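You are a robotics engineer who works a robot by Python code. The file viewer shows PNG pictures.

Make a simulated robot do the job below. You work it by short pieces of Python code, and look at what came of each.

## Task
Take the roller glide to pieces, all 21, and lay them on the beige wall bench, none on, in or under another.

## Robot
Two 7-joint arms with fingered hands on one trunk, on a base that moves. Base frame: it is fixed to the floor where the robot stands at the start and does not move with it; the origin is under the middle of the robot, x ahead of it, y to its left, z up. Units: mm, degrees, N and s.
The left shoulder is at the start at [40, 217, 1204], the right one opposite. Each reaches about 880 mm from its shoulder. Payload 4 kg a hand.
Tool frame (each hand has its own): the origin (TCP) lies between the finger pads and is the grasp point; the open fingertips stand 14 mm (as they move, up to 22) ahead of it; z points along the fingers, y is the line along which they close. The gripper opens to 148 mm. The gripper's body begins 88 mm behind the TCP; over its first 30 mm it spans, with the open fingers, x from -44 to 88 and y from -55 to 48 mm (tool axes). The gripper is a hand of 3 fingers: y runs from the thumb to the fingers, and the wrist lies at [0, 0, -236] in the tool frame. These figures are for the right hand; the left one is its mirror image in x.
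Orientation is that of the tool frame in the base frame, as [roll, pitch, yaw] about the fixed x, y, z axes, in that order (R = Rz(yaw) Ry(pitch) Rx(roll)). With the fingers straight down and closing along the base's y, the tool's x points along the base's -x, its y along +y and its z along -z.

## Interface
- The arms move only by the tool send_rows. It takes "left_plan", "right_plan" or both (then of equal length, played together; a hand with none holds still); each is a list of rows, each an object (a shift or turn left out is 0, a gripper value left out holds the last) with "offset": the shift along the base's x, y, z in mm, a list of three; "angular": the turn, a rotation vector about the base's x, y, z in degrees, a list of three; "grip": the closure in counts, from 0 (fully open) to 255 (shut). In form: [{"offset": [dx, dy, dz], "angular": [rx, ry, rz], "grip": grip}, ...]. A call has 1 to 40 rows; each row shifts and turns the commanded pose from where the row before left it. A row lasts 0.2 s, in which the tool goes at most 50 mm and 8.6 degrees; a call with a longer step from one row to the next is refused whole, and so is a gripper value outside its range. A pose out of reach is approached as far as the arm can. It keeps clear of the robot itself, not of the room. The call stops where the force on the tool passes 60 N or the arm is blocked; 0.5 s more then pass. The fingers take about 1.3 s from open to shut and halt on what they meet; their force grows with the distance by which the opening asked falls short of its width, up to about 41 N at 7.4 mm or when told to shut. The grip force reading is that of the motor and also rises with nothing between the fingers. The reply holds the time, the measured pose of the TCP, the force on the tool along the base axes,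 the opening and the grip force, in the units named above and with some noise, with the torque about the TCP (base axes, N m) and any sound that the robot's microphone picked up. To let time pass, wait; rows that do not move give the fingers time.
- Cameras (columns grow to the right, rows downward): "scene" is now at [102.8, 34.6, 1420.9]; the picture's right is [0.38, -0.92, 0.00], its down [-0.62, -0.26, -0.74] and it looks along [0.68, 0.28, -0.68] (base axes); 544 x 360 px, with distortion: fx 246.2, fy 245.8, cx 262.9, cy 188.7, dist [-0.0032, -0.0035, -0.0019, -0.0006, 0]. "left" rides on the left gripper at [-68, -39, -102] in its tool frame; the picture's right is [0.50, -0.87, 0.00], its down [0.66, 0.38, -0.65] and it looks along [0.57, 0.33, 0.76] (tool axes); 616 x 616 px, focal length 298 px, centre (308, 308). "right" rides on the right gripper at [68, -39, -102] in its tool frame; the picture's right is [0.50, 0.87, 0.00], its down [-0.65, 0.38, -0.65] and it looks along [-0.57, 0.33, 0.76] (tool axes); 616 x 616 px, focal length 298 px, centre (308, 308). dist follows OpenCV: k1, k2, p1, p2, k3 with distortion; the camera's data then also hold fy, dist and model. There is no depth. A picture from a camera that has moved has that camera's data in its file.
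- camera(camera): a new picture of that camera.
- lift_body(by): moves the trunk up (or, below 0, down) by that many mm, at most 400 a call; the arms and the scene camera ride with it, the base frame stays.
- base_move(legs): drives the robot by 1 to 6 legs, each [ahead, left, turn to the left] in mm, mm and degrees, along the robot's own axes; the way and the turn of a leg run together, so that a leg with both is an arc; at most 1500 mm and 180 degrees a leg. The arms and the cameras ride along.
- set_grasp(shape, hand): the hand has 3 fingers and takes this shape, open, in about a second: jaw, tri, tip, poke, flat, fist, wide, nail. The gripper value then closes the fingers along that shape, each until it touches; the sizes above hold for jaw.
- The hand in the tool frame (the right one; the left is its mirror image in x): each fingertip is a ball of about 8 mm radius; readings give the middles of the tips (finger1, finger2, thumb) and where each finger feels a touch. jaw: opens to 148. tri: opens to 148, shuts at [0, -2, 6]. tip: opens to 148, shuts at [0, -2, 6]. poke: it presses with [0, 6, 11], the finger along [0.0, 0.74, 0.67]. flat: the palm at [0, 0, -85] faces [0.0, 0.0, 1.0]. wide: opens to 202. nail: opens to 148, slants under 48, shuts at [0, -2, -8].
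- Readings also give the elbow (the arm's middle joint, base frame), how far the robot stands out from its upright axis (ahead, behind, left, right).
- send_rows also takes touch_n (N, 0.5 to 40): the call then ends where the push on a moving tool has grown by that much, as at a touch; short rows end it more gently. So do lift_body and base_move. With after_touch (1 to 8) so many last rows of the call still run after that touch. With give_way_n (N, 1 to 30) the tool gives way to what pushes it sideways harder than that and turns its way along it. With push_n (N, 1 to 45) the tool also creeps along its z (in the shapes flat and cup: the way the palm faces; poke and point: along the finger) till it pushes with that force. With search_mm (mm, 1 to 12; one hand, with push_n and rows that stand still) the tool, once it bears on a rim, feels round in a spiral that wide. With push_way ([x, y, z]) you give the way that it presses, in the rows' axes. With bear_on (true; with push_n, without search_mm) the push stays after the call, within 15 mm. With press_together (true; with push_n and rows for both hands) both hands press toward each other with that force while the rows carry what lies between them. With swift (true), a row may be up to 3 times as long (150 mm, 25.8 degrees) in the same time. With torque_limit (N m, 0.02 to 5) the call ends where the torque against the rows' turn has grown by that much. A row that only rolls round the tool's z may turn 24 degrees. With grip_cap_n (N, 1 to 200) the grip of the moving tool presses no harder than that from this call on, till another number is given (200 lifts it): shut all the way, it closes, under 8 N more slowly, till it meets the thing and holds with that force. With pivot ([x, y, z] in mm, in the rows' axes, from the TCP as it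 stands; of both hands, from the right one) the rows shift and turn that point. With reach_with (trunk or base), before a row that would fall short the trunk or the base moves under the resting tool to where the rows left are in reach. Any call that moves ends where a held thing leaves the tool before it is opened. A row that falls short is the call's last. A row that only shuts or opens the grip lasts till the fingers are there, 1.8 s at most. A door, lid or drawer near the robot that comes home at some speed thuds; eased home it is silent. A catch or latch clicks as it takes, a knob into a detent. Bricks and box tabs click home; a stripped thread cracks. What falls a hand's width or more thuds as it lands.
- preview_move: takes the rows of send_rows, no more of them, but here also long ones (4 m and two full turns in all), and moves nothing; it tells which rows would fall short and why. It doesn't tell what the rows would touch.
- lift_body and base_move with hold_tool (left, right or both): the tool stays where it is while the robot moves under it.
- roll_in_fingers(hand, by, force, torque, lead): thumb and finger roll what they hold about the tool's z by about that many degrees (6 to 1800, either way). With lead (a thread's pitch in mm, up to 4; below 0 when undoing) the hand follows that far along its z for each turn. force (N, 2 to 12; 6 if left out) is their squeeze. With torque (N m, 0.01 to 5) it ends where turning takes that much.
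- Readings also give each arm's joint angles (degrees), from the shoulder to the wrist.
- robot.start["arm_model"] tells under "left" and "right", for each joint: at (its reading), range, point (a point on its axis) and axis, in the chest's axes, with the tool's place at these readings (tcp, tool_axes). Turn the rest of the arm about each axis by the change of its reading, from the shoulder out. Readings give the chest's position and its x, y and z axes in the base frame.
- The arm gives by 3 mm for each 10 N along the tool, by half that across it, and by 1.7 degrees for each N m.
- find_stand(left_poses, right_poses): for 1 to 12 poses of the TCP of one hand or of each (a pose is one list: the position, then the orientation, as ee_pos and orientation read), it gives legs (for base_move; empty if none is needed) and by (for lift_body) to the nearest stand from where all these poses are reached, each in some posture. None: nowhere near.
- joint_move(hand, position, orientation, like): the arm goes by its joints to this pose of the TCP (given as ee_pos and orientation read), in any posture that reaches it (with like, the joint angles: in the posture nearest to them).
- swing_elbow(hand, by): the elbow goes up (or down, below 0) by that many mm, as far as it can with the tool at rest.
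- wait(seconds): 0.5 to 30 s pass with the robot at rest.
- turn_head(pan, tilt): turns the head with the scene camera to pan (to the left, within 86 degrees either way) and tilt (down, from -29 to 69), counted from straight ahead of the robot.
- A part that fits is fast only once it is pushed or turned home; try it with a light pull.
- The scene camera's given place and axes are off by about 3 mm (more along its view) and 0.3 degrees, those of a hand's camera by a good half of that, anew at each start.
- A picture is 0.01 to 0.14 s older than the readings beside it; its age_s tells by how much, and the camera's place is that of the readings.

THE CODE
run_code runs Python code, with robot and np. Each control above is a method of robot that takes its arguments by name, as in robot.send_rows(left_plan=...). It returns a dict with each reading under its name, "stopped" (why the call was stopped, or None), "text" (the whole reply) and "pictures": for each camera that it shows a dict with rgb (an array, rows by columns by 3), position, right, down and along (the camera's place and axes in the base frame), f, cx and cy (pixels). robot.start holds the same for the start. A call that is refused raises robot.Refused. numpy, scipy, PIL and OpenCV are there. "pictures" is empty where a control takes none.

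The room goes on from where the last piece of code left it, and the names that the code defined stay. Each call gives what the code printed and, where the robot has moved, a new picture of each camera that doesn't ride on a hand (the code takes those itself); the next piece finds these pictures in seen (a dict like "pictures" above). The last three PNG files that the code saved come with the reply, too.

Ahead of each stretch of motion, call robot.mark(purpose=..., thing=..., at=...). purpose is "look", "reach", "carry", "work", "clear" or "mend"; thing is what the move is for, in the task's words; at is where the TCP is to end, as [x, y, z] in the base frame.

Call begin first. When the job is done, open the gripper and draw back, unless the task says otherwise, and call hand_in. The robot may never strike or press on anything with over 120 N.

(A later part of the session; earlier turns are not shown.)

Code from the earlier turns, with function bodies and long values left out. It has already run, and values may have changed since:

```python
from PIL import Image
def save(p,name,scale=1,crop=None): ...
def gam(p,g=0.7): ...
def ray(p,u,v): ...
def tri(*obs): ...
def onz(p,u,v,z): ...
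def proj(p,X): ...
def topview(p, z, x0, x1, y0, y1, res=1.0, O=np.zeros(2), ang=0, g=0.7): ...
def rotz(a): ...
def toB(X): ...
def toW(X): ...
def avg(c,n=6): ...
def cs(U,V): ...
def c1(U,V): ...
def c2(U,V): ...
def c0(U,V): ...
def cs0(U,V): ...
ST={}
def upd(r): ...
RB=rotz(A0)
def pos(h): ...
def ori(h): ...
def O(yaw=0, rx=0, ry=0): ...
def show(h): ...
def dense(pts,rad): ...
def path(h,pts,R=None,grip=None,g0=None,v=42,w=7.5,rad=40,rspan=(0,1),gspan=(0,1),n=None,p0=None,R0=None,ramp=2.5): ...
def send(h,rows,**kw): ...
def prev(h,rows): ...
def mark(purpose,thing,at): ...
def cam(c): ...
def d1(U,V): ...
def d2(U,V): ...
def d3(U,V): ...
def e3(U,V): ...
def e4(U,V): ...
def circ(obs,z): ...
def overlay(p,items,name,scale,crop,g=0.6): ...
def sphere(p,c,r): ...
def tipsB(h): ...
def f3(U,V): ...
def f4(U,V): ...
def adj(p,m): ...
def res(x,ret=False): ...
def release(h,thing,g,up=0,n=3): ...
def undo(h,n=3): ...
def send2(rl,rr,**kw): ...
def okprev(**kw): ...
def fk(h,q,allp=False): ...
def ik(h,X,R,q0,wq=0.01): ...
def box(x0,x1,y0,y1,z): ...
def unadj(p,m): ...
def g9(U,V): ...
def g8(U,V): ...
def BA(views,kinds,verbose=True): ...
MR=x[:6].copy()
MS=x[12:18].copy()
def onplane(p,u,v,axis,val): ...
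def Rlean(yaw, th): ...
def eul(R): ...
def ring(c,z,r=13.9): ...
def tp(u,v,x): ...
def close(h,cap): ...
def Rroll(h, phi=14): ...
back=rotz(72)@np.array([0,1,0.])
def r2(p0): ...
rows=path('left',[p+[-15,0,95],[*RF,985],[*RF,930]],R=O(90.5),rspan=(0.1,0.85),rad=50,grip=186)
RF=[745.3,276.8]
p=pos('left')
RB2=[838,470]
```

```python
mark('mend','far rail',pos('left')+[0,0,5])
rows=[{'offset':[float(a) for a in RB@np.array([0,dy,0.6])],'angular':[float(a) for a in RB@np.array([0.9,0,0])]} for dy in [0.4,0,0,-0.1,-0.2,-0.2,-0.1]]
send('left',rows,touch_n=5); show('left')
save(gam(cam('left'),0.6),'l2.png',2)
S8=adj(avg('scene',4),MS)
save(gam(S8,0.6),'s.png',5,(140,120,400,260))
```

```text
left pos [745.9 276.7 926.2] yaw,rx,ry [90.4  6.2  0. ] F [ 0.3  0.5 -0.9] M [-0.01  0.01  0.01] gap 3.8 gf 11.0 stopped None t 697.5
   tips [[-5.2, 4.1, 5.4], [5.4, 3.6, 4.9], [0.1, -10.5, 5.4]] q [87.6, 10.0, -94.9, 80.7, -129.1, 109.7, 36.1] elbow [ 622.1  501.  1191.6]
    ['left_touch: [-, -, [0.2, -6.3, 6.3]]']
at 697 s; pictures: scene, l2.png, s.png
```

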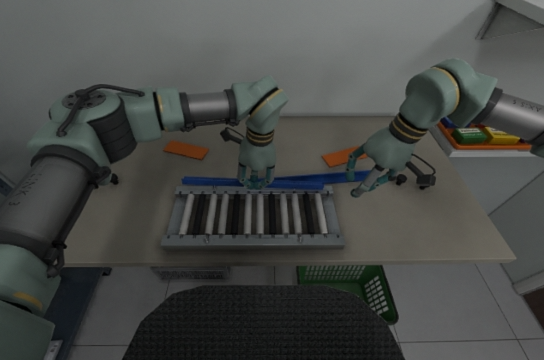

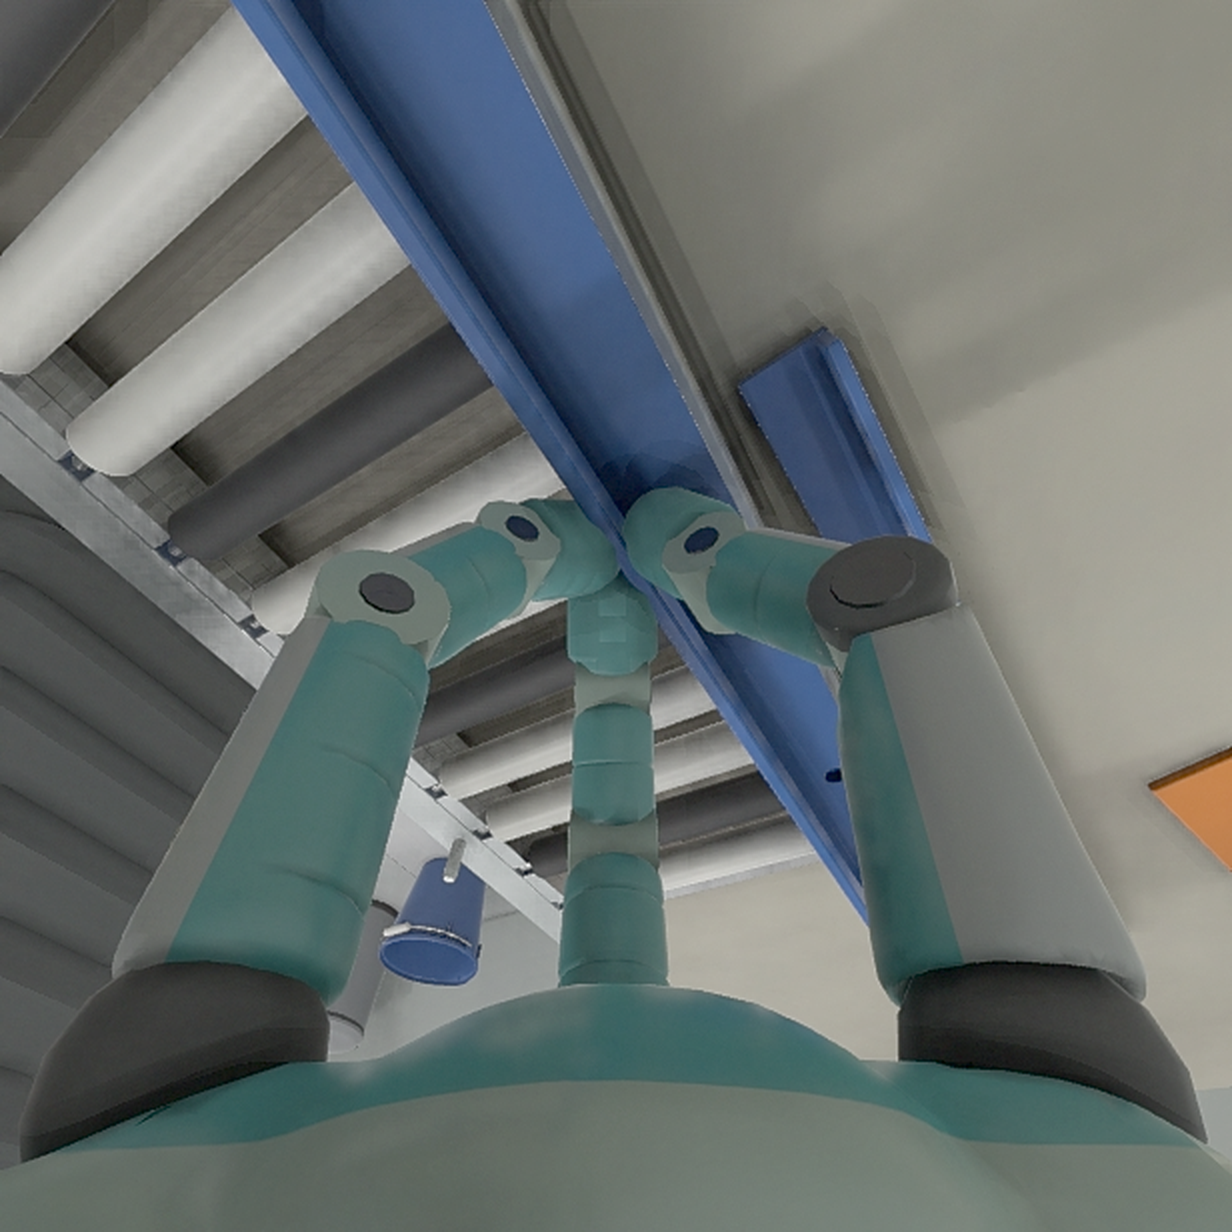

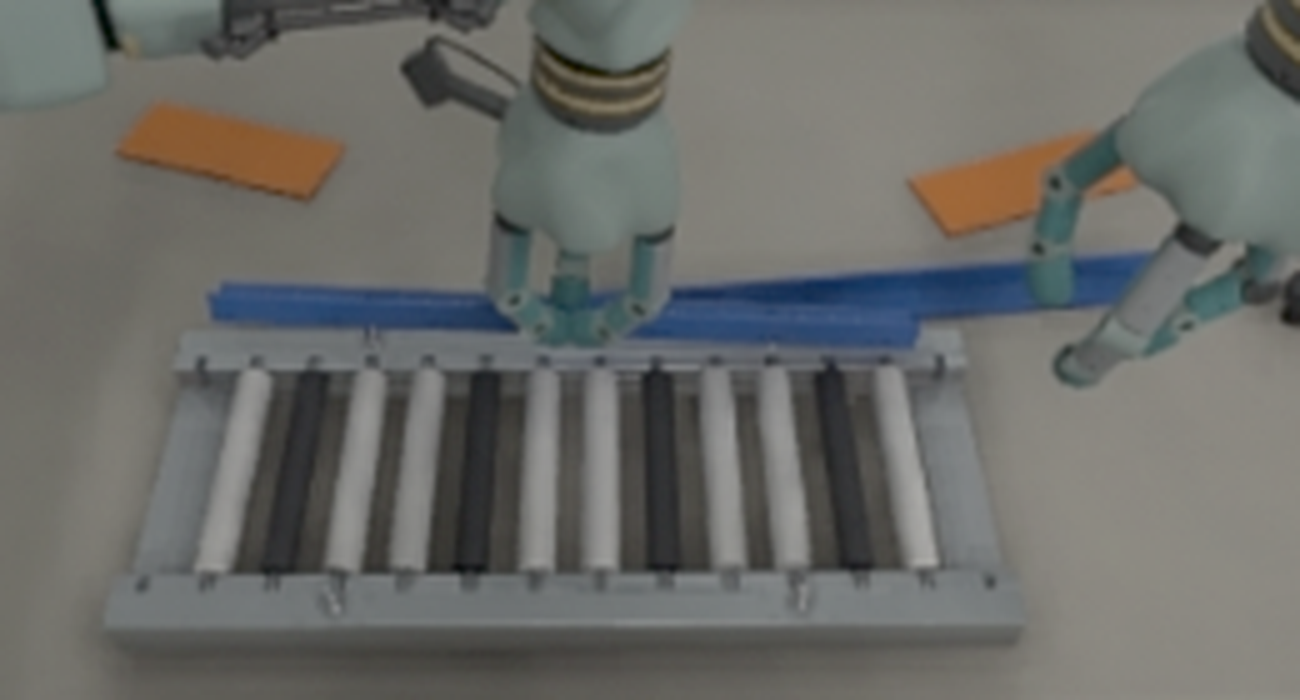

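```python
a=onplane(S8,140+208/5,120+293/5,0,746);b=onplane(S8,140+922/5,120+318/5,0,749);print(a,b)
tilt=np.degrees(np.arctan2(a[2]-b[2],a[1]-b[1]));print(tilt)
Rr2=O(90.4,rx=float(np.clip(6.2-tilt,0,3)))
p=pos('left')
mark('carry','far rail',[*RB2,869])
rows=path('left',[[p[0]+12,p[1]+15,931],[RB2[0]-6,RB2[1]-14,926],[*RB2,908],[*RB2,880]],R=Rr2,rspan=(0,0.25),v=22,rad=12,ramp=4)
if okprev(left=rows):
    send('left',rows); show('left')
    if ST['stopped'] is None:
        send('left',path('left',[[*RB2,863]],R=Rr2,v=2.5,ramp=1),touch_n=2.5); show('left')
    save(gam(cam('left'),0.6),'l2.png',1.5)
    save(gam(avg('scene',3),0.6),'s.png',4,(60,110,360,270))
```

```text
[746.  463.1 941.6] [749.   87.6 918.1]
3.5810840872896366
left pos [834.5 468.7 879.2] yaw,rx,ry [90.5  2.4  0.1] F [-0.3 -0.  -0.6] M [ 0.03 -0.01  0.01] gap 3.8 gf 11.0 stopped None t 701.7
   tips [[-5.2, 4.1, 5.4], [5.4, 3.6, 4.9], [0.1, -10.5, 5.4]] q [83.7, 26.4, -95.7, 64.0, -123.1, 97.5, 9.2] elbow [ 597.7  604.  1170.2]
    ['left_touch: [-, -, [-0.9, -6.5, 5.1]]']
left pos [838.9 469.3 869.8] yaw,rx,ry [90.5  2.4  0. ] F [ 0.2 -0.7 -0.5] M [-0.02 -0.03 -0.04] gap 3.9 gf 10.9 stopped stopped in row 7 (left hand): the force on the tool changed by as much as was asked; the commanded pose now lies on the row's line, as far along as the tool got t 703.6
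   tips [[-5.2, 4.1, 5.4], [5.4, 3.6, 4.9], [0.1, -10.5, 5.4]] q [82.8, 25.7, -95.7, 62.1, -123.0, 96.4, 8.6] elbow [ 598.8  601.  1161.5]
    ['left_touch: [-, -, [0.1, -5.4, 6.1]]', "stopped in row 7 (left hand): the force on the tool changed by as much as was asked; the commanded pose now lies on the row's line, as far along as the tool got"]
at 704 s; pictures: scene, l2.png, s.png
```

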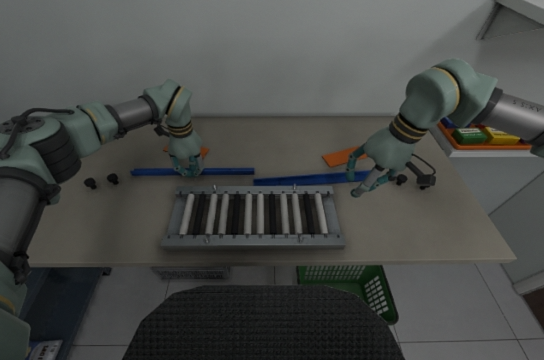

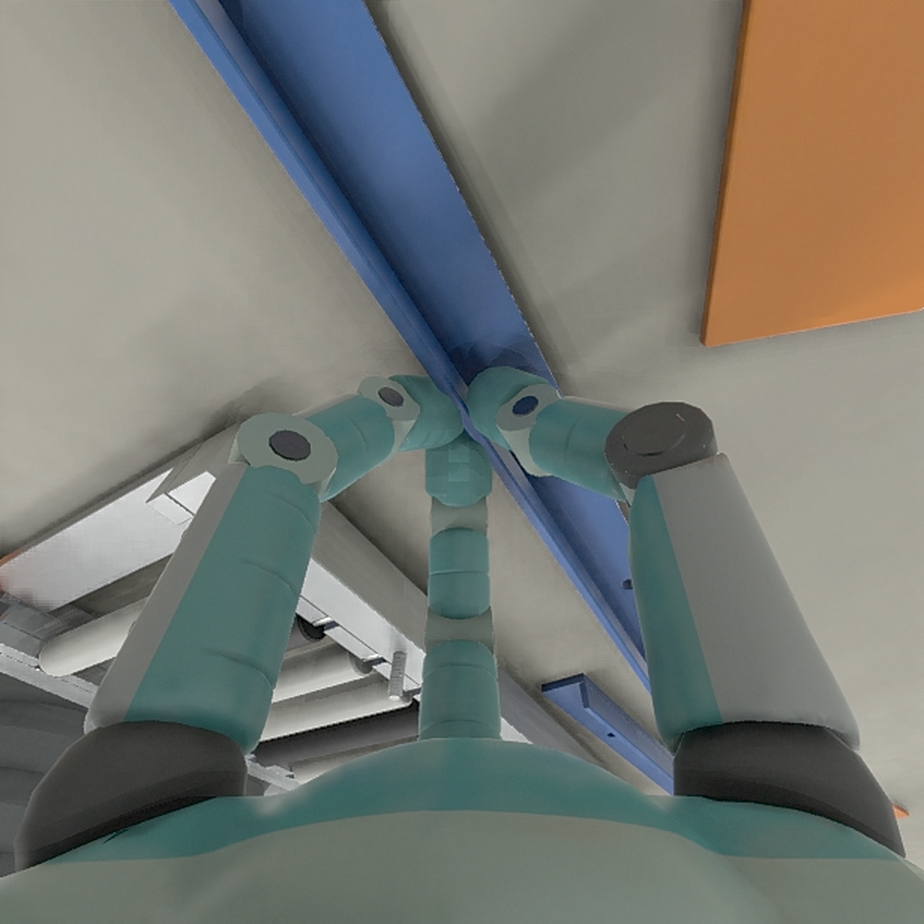

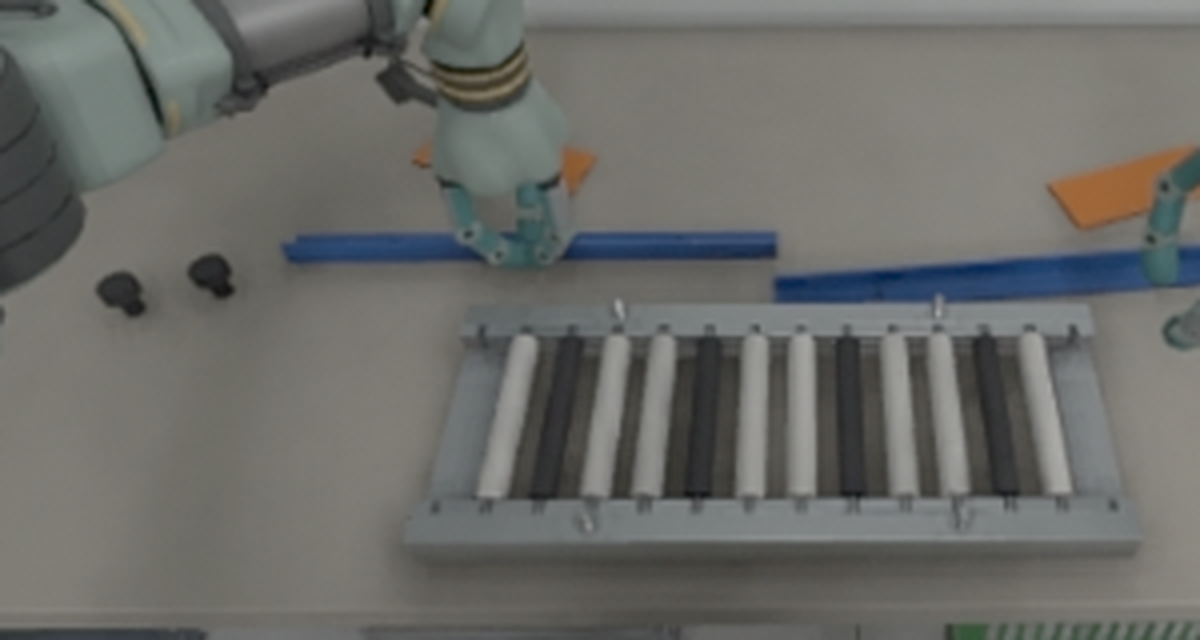

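```python
p=pos('left')
mark('clear','far rail',p+[0,0,60])
send('left',[{'grip':195}])
ZR=872.5
def axisR(i): return np.array([680.5-0.2*i,99.9+32.1*i,ZR])
def graspT(h,i,phi=14): return axisR(i)-Rroll(h,phi)@np.array([0,-4.3,6])
g=graspT('right',0)
mark('reach','roller 1',g)
rl=path('left',[[p[0],p[1],965],[690,525,985]],R=Rroll('left'),rspan=(0.15,1),rad=45)
rr=path('right',[[g[0],g[1],960],g+[0,0,32]],R=Rroll('right'),rad=40,n=len(rl))
if okprev(left=rl) and okprev(right=rr):
    send2(rl,rr);show('left');show('right')
def rollerlines(p,i,zz=None,col='yellow'):
    c=axisR(i);o=RB.T@np.array(p['position']);v=c-o;v[0]=0;d=np.linalg.norm(v);v/=d;n=np.array([0,-v[2],v[1]])
    out=[]
    for s in (-1,1):
        t=c+9*(s*n*np.sqrt(1-81/d**2)-v*9/d);out.append(([t+[-60,-0.5,0],t+[60,0.5,0]],col))
    return out
R14=adj(avg('right',3),MR)
overlay(R14,sum([rollerlines(R14,i) for i in range(6)],[]),'r2.png',3,(100,40,560,460))
for h,idx,ys in (('right',range(6),(-215,10)),('left',range(6,12),(540,765))):
    q=np.array(ST[h+'_joint angles'])
    for i in (idx[0],idx[-1]): q2,e=ik(h,graspT(h,i),Rroll(h),q);print(h,i,q2.round(),round(e,2))
    for y in ys: q2,e=ik(h,np.array([675,y,866]),Rroll(h,0),q);print(h,y,q2.round(),round(e,2))
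```

```text
left pos [690.1 526.  984.4] yaw,rx,ry [-179.7  -13.6    0.3] F [ 0.2 -0.9  0.5] M [-0.01  0.   -0.01] gap 35.4 gf 0.1 stopped None t 709.3
   tips [[-22.6, 12.7, 6.5], [21.5, 13.6, 6.2], [-0.3, -24.7, 6.0]] q [79.1, 57.4, -73.1, 105.5, -119.0, 108.1, 103.4] elbow [ 477.2  763.7 1176.4]
right pos [679.  103.2 910. ] yaw,rx,ry [ 0.4 14.  -0.1] F [-0.   0.2  0.5] M [-0.03  0.01 -0.01] gap 33.2 gf 0.1 stopped None t 709.3
   tips [[21.8, 11.8, 5.8], [-21.5, 11.4, 6.1], [0.2, -24.6, 6.2]] q [78.8, 44.1, -87.0, 110.5, -120.3, 89.9, 128.5] elbow [ 531.8 -196.8 1156.4]
right 0 [  75.   43.  -88.  107. -122.   87.  128.] 0.0
right 5 [  75.   20.  -88.   99. -128.   90.  142.] 0.0
right -215 [  80.   68.  -95.   91. -121.   89.   86.] 0.0
right 10 [  81.   48.  -97.  108. -129.   94.  123.] 0.0
left 6 [  67.   26.  -76.  104. -137.  102.  133.] 0.0
left 11 [  65.   49.  -74.  108. -128.   96.  118.] 0.0
left 540 [  70.   54.  -82.  107. -136.  103.  112.] 0.0
left 765 [  69.   70.  -81.   84. -124.   94.   76.] 0.0
at 709 s; pictures: scene, r2.png
```

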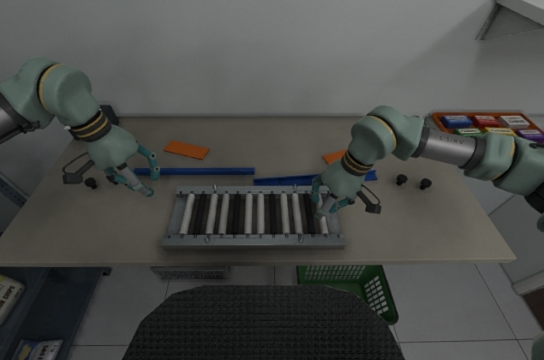

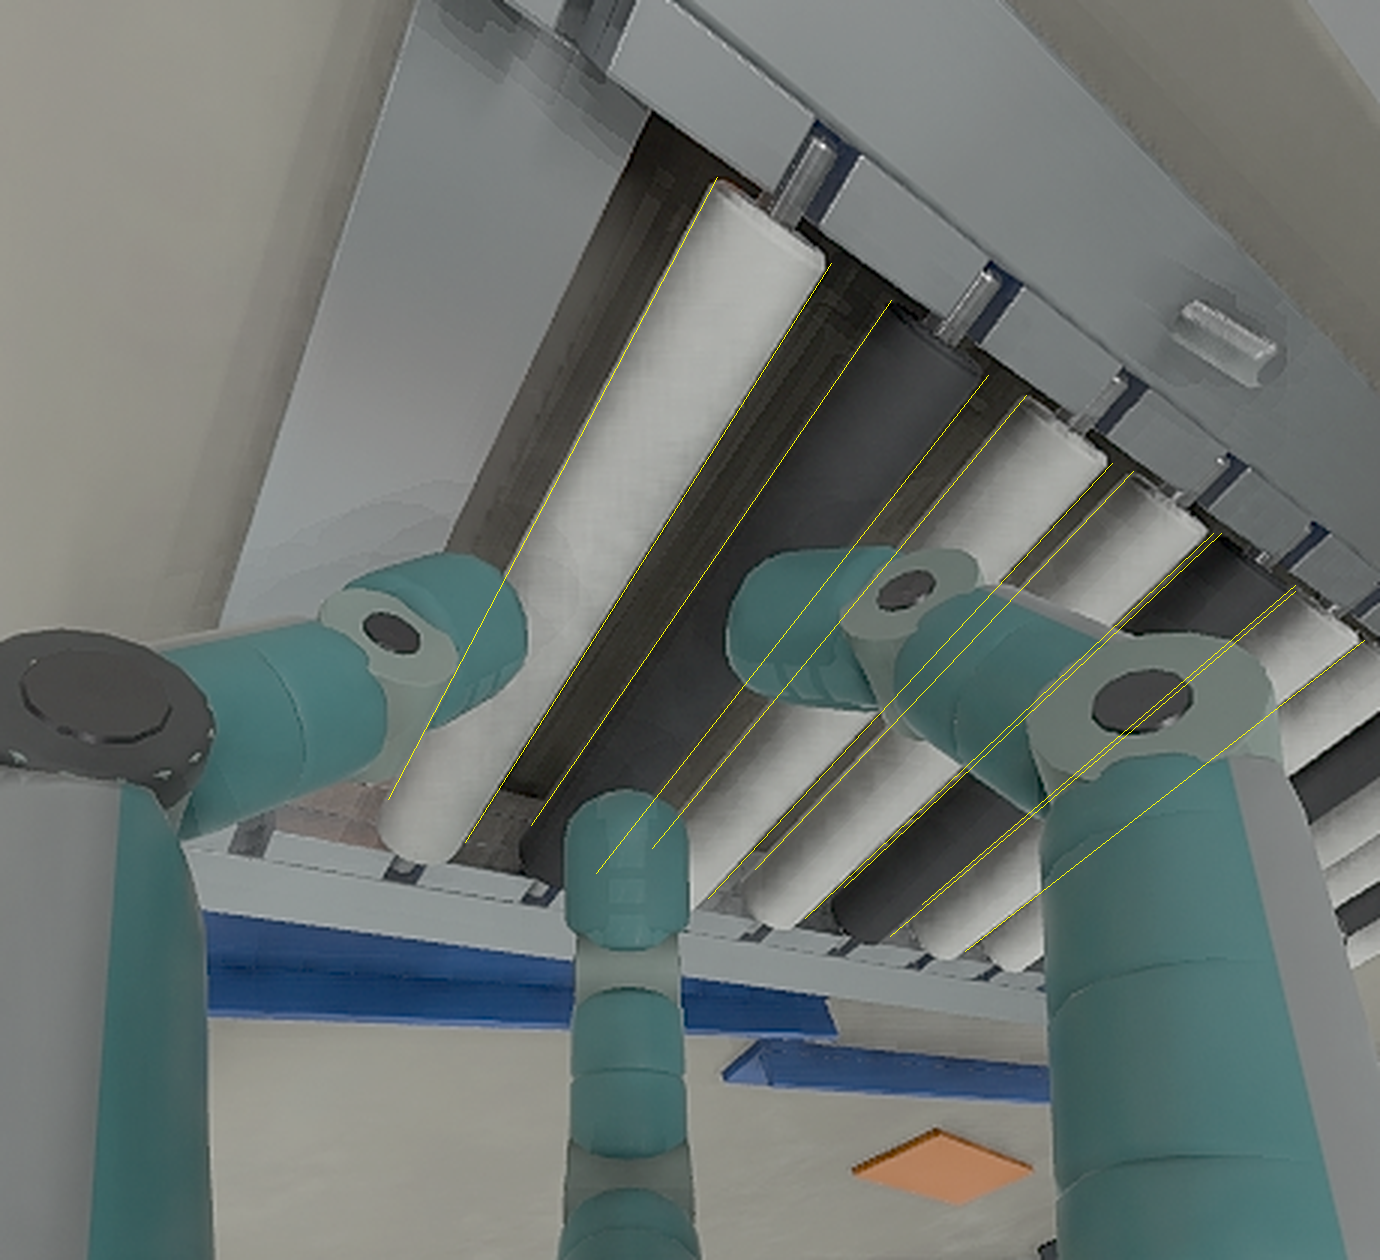

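```python
send('right',path('right',[g+[0,0,-1]],R=Rroll('right'),v=5,ramp=1.5),touch_n=2.5); show('right');print(g)
save(gam(cam('right'),0.6),'r1.png',3,(160,130,460,400))
ok=close('right',10)
save(gam(cam('right'),0.6),'r2.png',3,(160,130,460,400))
```

```text
right pos [681.3 101.7 881.6] yaw,rx,ry [ 0.3 13.9 -0. ] F [-0.5 -1.4  0.8] M [-0.02  0.01  0.04] gap 34.2 gf 0.1 stopped stopped in row 8 (right hand): the force on the tool changed by as much as was asked; the commanded pose now lies on the row's line, as far along as the tool got t 711.7
   tips [[22.2, 11.9, 5.3], [-21.5, 11.4, 6.1], [-0.1, -24.2, 6.0]] q [75.5, 43.4, -87.7, 108.3, -122.1, 87.2, 128.1] elbow [ 534.8 -192.1 1139.3]
    ['right_touch: [[24.1, 19.0, 10.0], [-24.8, 16.9, 10.9], [0.6, -25.3, 15.0]]', "stopped in row 8 (right hand): the force on the tool changed by as much as was asked; the commanded pose now lies on the row's line, as far along as the tool got"]
[680.47625736 102.62063665 879.36203851]
right pos [681.9 105.5 880.8] yaw,rx,ry [ 0.5 14.   0.5] F [ 0.5  3.2 -0.1] M [0.02 0.02 0.06] gap 13.4 gf 10.1 stopped None t 713.8
   tips [[5.9, 6.0, 5.4], [-5.8, 7.7, 6.5], [0.4, -22.7, 6.4]] q [75.5, 43.1, -87.7, 107.9, -121.5, 87.3, 127.8] elbow [ 535.1 -190.  1138.3]
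    ['right_touch: [[3.8, 2.6, 5.6], [-3.8, 3.3, 6.0], [0.2, -15.8, 6.0]]']
at 714 s; pictures: scene, r1.png, r2.png
```

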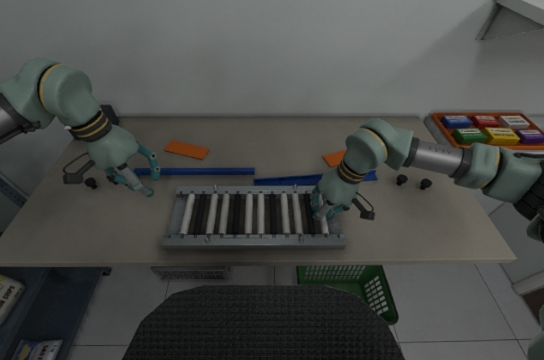

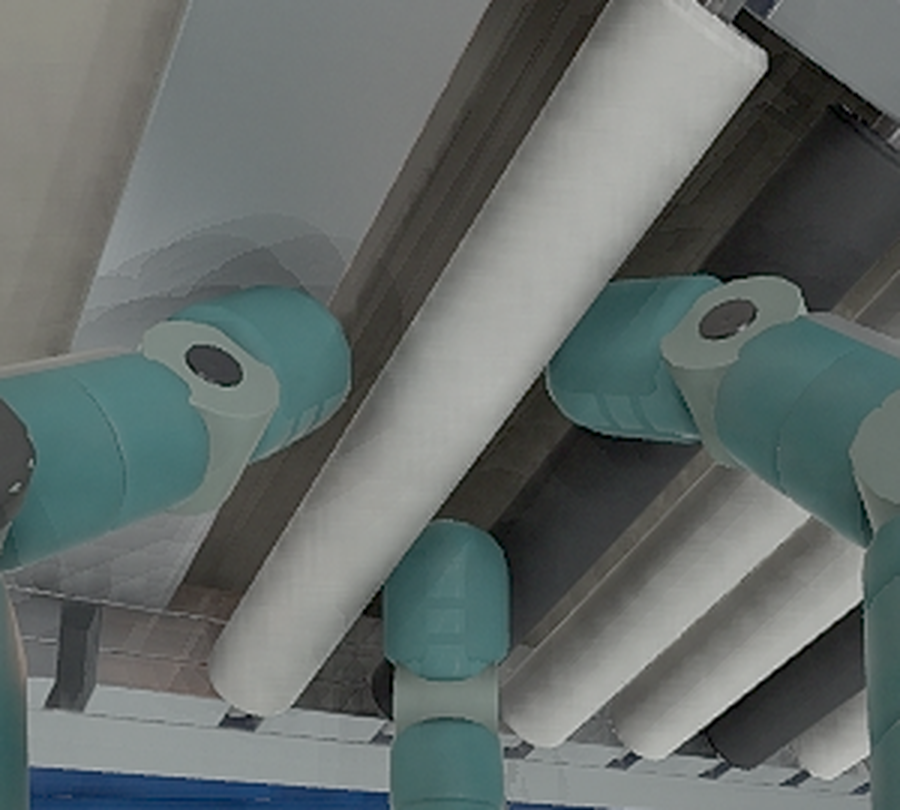

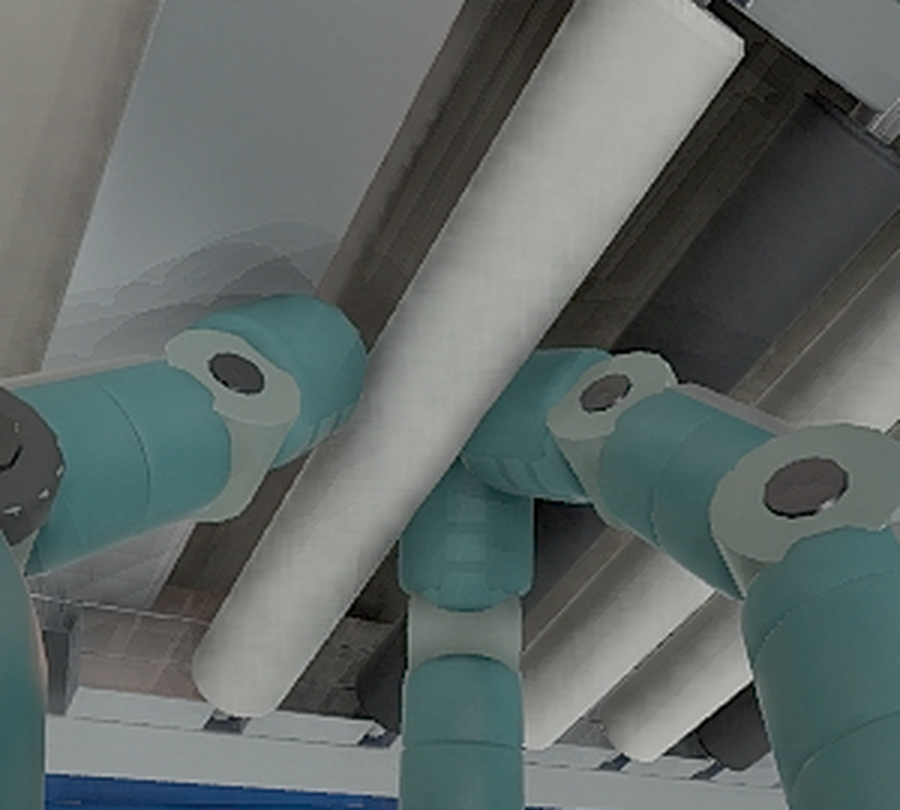

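```python
p=pos('right');Y=-215
mark('carry','roller 1',[678,Y+7,866])
send('right',path('right',[p+[0,1.5,3],p+[0,1.5,20]],v=5,ramp=1.5,rad=2),touch_n=8); show('right')
save(gam(cam('right'),0.6),'r1.png',1.5)
if ST['stopped'] is None and ST['right_gripper_force']>5:
    p=pos('right')
    rows=path('right',[[p[0],p[1]-10,925],[678,Y+7,915],[678,Y+7,873]],R=Rroll('right',0),rspan=(0.05,0.8),rad=30)
    if okprev(right=rows):
        send('right',rows);show('right')
        if ST['stopped'] is None:
            send('right',path('right',[[678,Y+7,861]],R=Rroll('right',0),v=2,ramp=1),touch_n=1.5); show('right')
        save(gam(cam('right'),0.6),'r2.png',1.5)
```

```text
right pos [683.6 104.8 900.2] yaw,rx,ry [ 0.5 14.1  0.4] F [0.3 0.1 0.1] M [-0.01  0.    0.01] gap 13.3 gf 9.5 stopped None t 715.4
   tips [[6.1, 5.9, 5.8], [-6.2, 6.0, 5.3], [0.4, -22.7, 6.4]] q [77.5, 43.1, -87.0, 108.5, -120.5, 89.4, 127.6] elbow [ 535.7 -187.8 1148.6]
    ['right_touch: [[3.8, 3.9, 5.7], [-2.9, 3.1, 6.2], [0.0, -16.7, 6.3]]']
right pos [ 673.5 -209.3  871.8] yaw,rx,ry [ 0.8 -0.  -0. ] F [-0.  -0.5 -0.2] M [0.02 0.02 0.  ] gap 13.4 gf 10.0 stopped None t 718.1
   tips [[6.1, 5.9, 5.8], [-6.2, 6.0, 5.3], [0.4, -22.7, 6.4]] q [81.3, 69.0, -96.6, 93.1, -120.7, 89.6, 87.4] elbow [ 411.9 -292.6 1184.4]
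    ['right_touch: [[3.4, 3.9, 5.9], [-3.3, 2.9, 6.1], [0.5, -16.7, 5.6]]']
right pos [ 678.  -207.4  866.7] yaw,rx,ry [ 0.1 -0.1  0.1] F [ 0.3 -0.2 -0.9] M [-0.02  0.02  0.02] gap 13.4 gf 10.2 stopped stopped in row 7 (right hand): the force on the tool changed by as much as was asked; the commanded pose now lies on the row's line, as far along as the tool got t 720.1
   tips [[6.1, 5.9, 5.8], [-6.2, 6.0, 5.3], [0.4, -22.7, 6.4]] q [80.5, 68.0, -96.4, 91.9, -120.6, 89.1, 88.2] elbow [ 413.6 -292.3 1178.7]
    ['right_touch: [[2.9, 3.3, 5.8], [-2.0, 3.6, 5.9], [-0.3, -16.8, 6.4]]', "stopped in row 7 (right hand): the force on the tool changed by as much as was asked; the commanded pose now lies on the row's line, as far along as the tool got"]
at 720 s; pictures: scene, r1.png, r2.png
```

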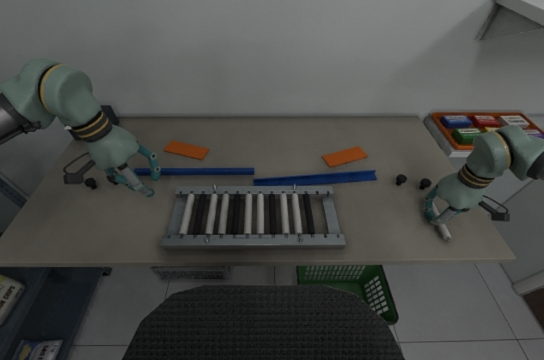

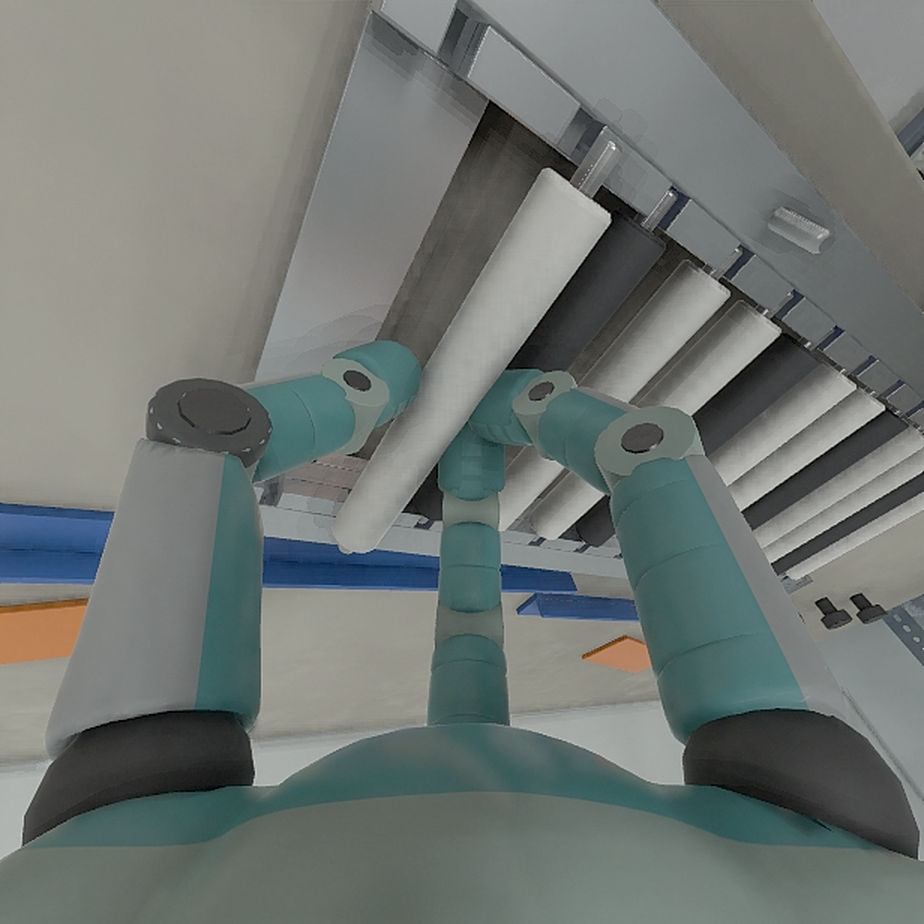

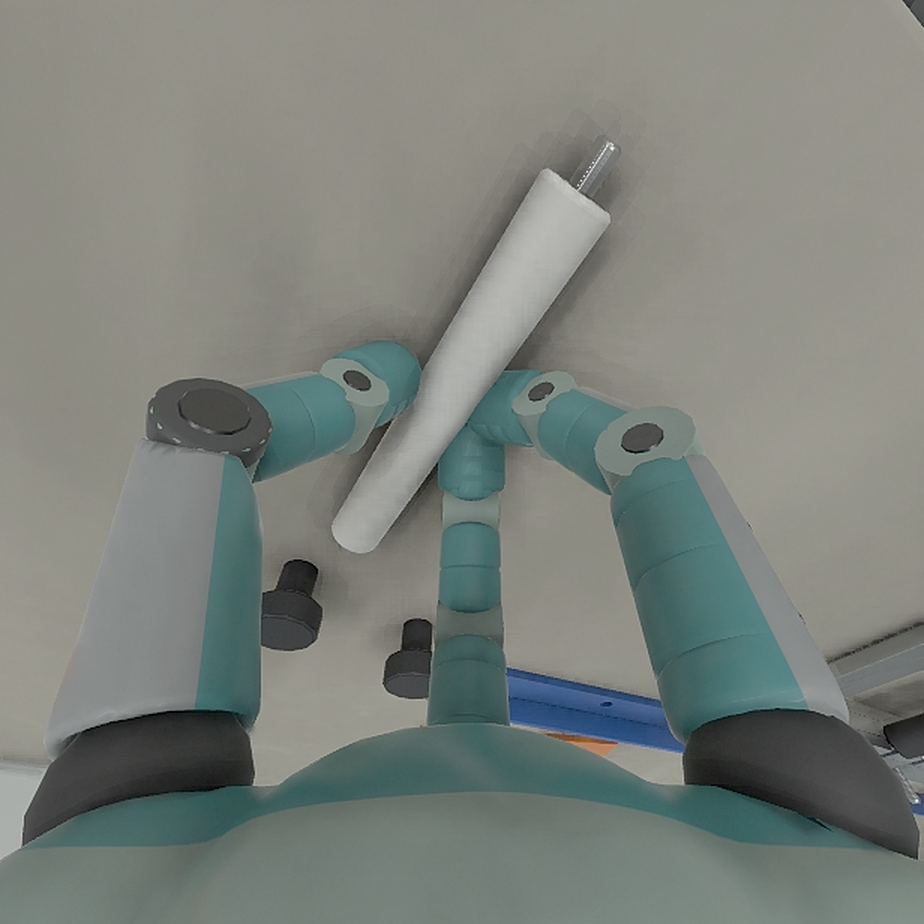

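```python
p=pos('right')
mark('clear','roller 1',p+[0,0,50])
send('right',[{'grip':183}]); show('right')
ims=[cam('right') for i in range(3)]
Image.fromarray(np.hstack([gam(x,0.6)['rgb'][60:420,160:460] for x in ims])).resize((1500,600)).save('r1.png')
```

```text
right pos [ 677.7 -207.5  867. ] yaw,rx,ry [ 0.3 -0.  -0. ] F [ 0.3 -0.7 -0.8] M [-0.02 -0.02  0.  ] gap 41.8 gf 0.1 stopped None t 721.5
   tips [[25.0, 13.9, 6.2], [-24.1, 14.6, 7.0], [-0.1, -29.0, 5.8]] q [80.5, 68.0, -96.4, 92.0, -120.5, 89.0, 88.1] elbow [ 415.6 -287.2 1181.4]
at 722 s; pictures: scene, r1.png
```

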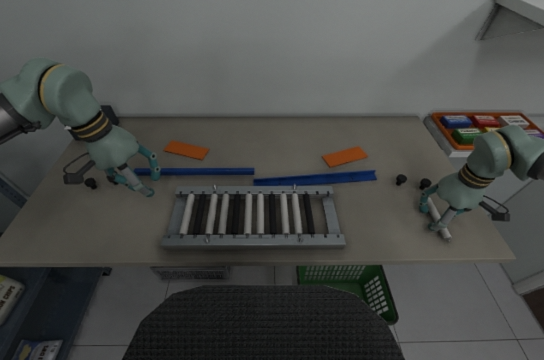

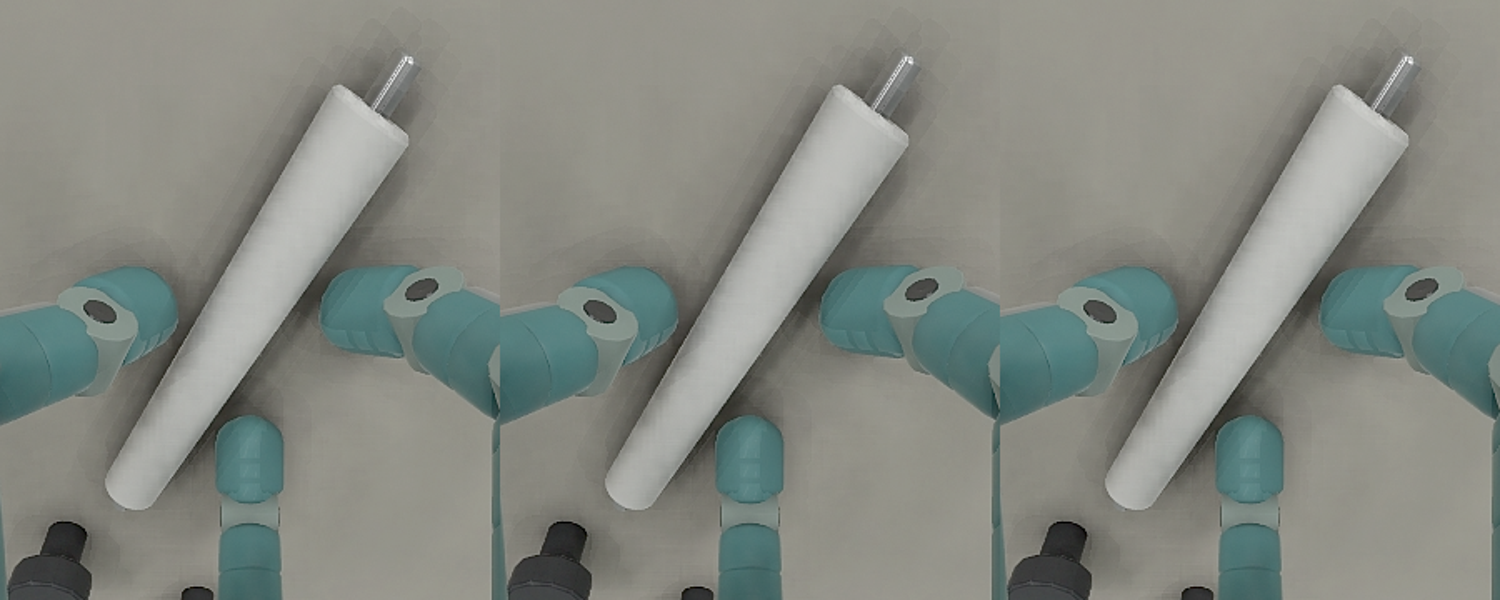

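```python
SG={'right':1,'left':-1}
def num(i): return 'roller %d'%(i+1)
def descend(h,i,dz=-1):
    g=graspT(h,i)
    send(h,path(h,[g+[0,0,dz]],R=Rroll(h),v=5,ramp=1.5),touch_n=2.5)
    d=pos(h)-g;print(h,i,'down, off by',d.round(1),'touch',ST.get(h+'_touch') if h+'_touch' in ST['text'] else None,'stop',bool(ST['stopped']))
    return d[2]<4.5
def held(h):
    t=np.array(ST[h+'_fingertips']);sep=t[:2,1].mean()-t[2,1]
    tc=ST.get(h+'_touch') if h+'_touch' in ST['text'] else None
    print(h,'sep',round(sep,1),'gf',ST[h+'_gripper_force'],'tips',t.tolist(),'touch',tc,'F',(RB.T@np.array(ST[h+'_contact_force'])).round(1),'pos',pos(h).round(1))
    return 26<sep<32 and ST[h+'_gripper_force']>6
g=graspT('left',11)
mark('reach',num(11),g)
rows=path('left',[[g[0],g[1],960],g+[0,0,28]],R=Rroll('left'),rad=40)
send('left',rows);show('left')
L9=avg('left',3)
overlay(L9,sum([rollerlines(L9,i) for i in range(6,12)],[]),'l2.png',3,(56,40,516,460))
```

```text
left pos [678.7 448.5 906.4] yaw,rx,ry [-179.7  -14.    -0.2] F [0.6 0.  0.1] M [-0.02  0.02  0.05] gap 35.4 gf 0.1 stopped None t 723.8
   tips [[-22.6, 12.7, 6.5], [21.5, 13.6, 6.2], [-0.3, -24.7, 6.0]] q [68.3, 49.5, -73.5, 110.3, -126.5, 99.1, 118.0] elbow [ 502.8  726.8 1120. ]
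at 724 s; pictures: scene, l2.png
```

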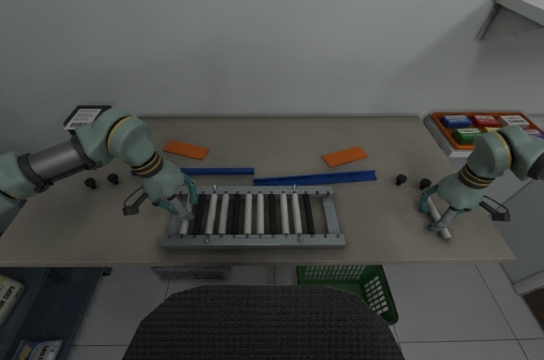

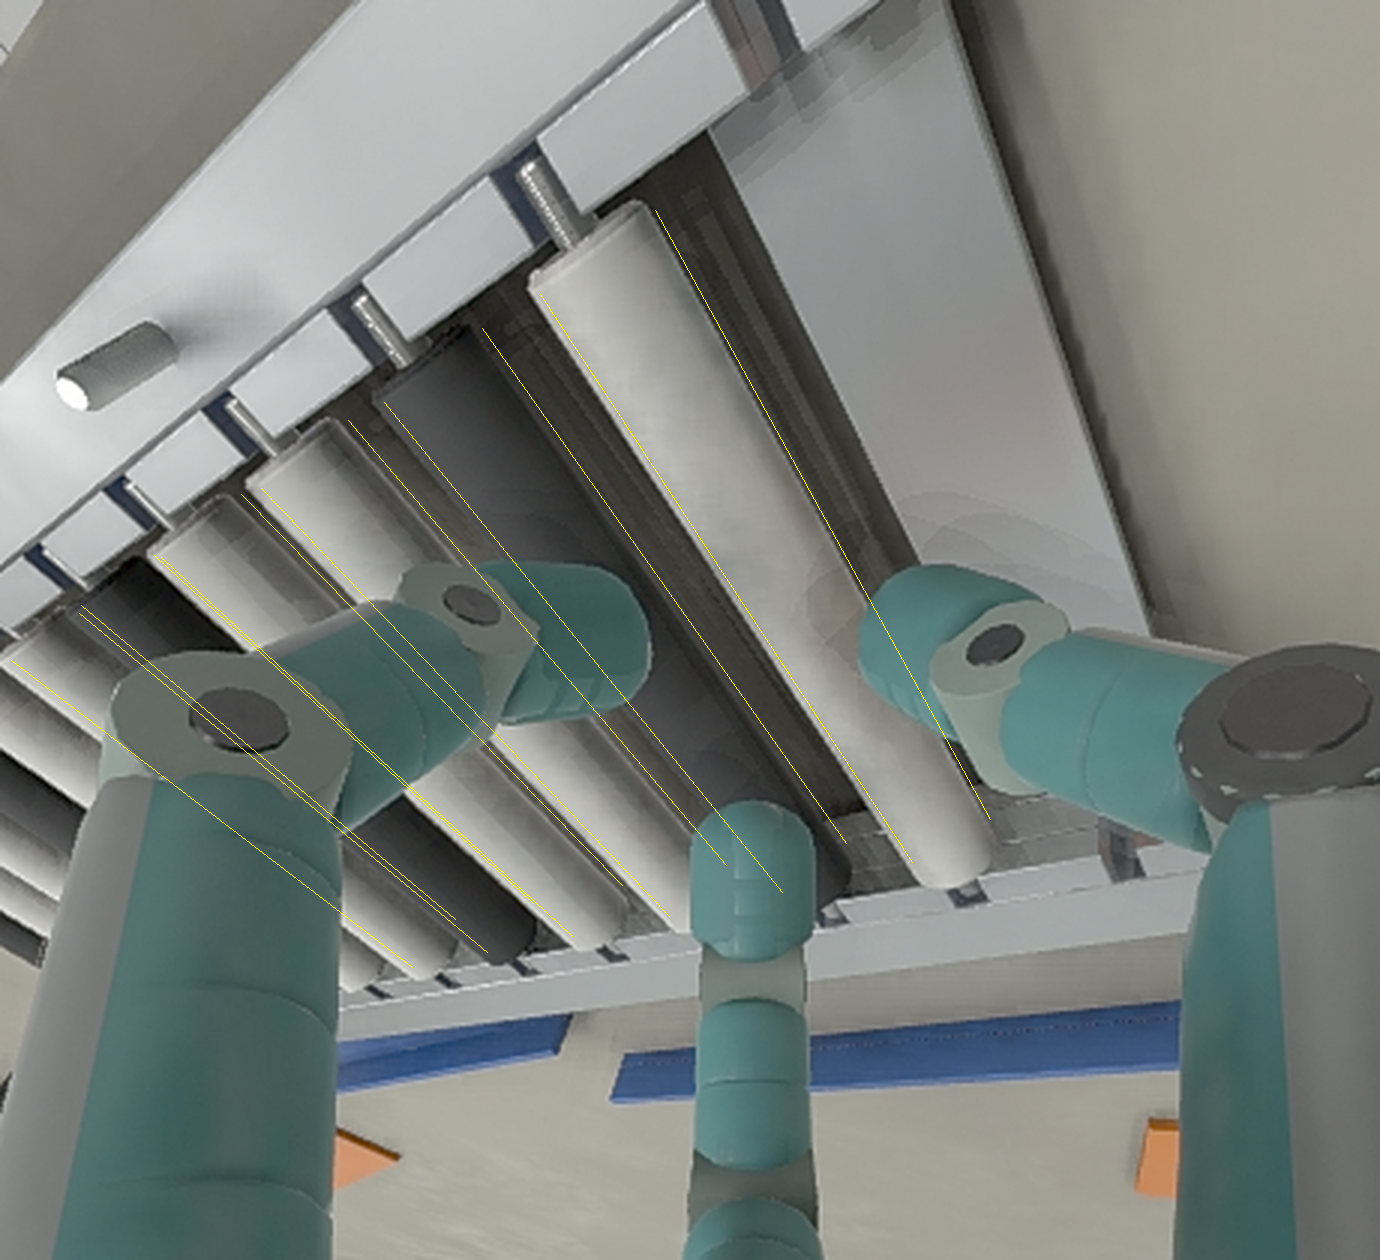

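```python
def axisR(i): return np.array([680.5-0.2*i,99.9+32.0*i,ZR])
def closerows(h):
    d=[float(a) for a in RB@np.array([0,0.6*SG[h],0])]
    return [{'offset':[0,0,0.1],'grip':215},{'offset':d,'grip':235},{'offset':d,'grip':255},{'offset':d},{'offset':d},{'offset':[0,0,0]}]
def settle(h):
    for k in range(4):
        if ST[h+'_gripper_force']>7: break
        send(h,[{'offset':[0,0,0]}]*2)
if descend('left',11):
    send('left',closerows('left'),grip_cap_n=10); settle('left'); print(held('left'),ST['clock'])
save(gam(cam('left'),0.6),'l2.png',3,(160,130,460,400))
```

```text
left 11 down, off by [-0.9  1.   1.7] touch [[-24.3, 20.0, 10.4], None, [0.1, -27.5, 14.8]] stop False
left sep 26.1 gf 10.1 tips [[-9.7, 6.8, 3.1], [9.9, 7.0, 3.0], [0.9, -19.2, 5.0]] touch [[-10.3, 4.0, 3.3], [10.1, 3.8, 2.6], [0.2, -14.0, 4.4]] F [0.1 0.9 0.4] pos [677.1 448.9 879.3]
True 727.6
at 728 s; pictures: scene, l2.png
```

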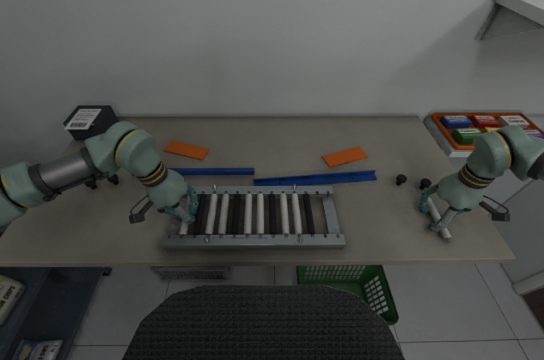

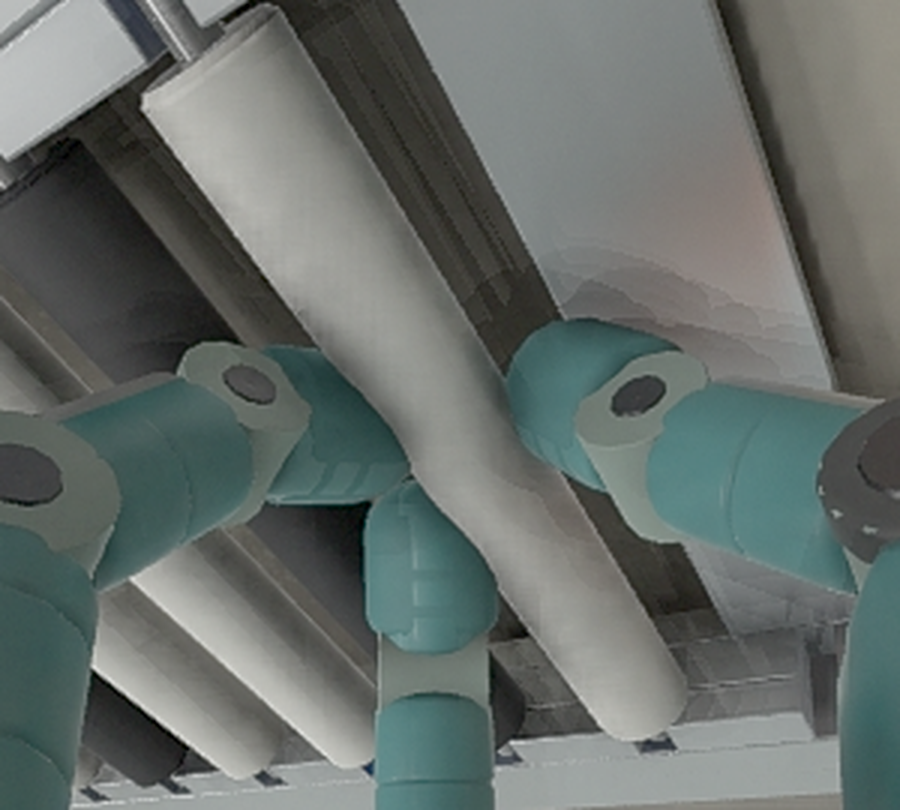

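```python
PLY={0:-215,1:-170,2:-125,3:-80,4:-35,5:10,11:765,10:720,9:675,8:630,7:585,6:540}
def placeT(h,i): return np.array([677,PLY[i]+6.5*SG[h],866.5])
def carryrows(h,i,n=None):
    p=pos(h);t=placeT(h,i)
    r1=path(h,[p+[0,0,18]],v=7,ramp=1.5)
    r2=path(h,[[p[0],p[1]-8*SG[h],928],[t[0],t[1],920],t+[0,0,7]],R=Rroll(h,0),rspan=(0.05,0.8),rad=30,p0=p+[0,0,18],n=(n-len(r1)) if n else None)
    return r1+r2
def reachrows(h,i,n=None):
    p=pos(h);g=graspT(h,i)
    return path(h,[[p[0],p[1],945],[g[0],g[1],945],g+[0,0,20]],R=Rroll(h),rspan=(0.15,0.9),rad=35,grip=195,gspan=(0.2,0.35),n=n)
def phaseA(hx,i,hy,j):
    a=carryrows(hx,i)
    if j is None:
        mark('carry',num(i),placeT(hx,i))
        if not okprev(**{hx:a}): return False
        send(hx,a)
    else:
        b=reachrows(hy,j,len(a))
        if not(okprev(**{hx:a}) and okprev(**{hy:b})): return False
        mark('carry',num(i),placeT(hx,i))
        send2(*( (a,b) if hx=='left' else (b,a) ))
    print('moved; stopped',ST['stopped'],'t',ST['clock'])
    return ST['stopped'] is None and ST[hx+'_gripper_force']>6
def setdown(h,i):
    t=placeT(h,i)
    send(h,path(h,[t+[0,0,-5]],R=Rroll(h,0),v=2.5,ramp=1),touch_n=1.5)
    print(h,i,'set down at',pos(h).round(1),'stop',bool(ST['stopped']))
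    return pos(h)[2]<870
ok=phaseA('left',11,'right',1)
held('left')
if ok: ok=setdown('left',11)
R15=adj(avg('right',3),MR)
overlay(R15,sum([rollerlines(R15,i) for i in range(1,6)],[]),'r2.png',2,(100,40,560,460))
save(gam(cam('left'),0.6),'l2.png',1.3)
```

```text
moved; stopped None t 731.9
left sep 26.1 gf 9.7 tips [[-9.7, 6.8, 3.1], [9.9, 7.0, 3.0], [0.9, -19.2, 5.0]] touch [[-9.3, 3.1, 3.3], [10.3, 4.1, 2.9], [0.4, -14.1, 4.6]] F [ 0.7  0.3 -0.9] pos [677.6 757.  875. ]
left 11 set down at [676.9 759.6 864.2] stop True
at 734 s; pictures: scene, r2.png, l2.png
```

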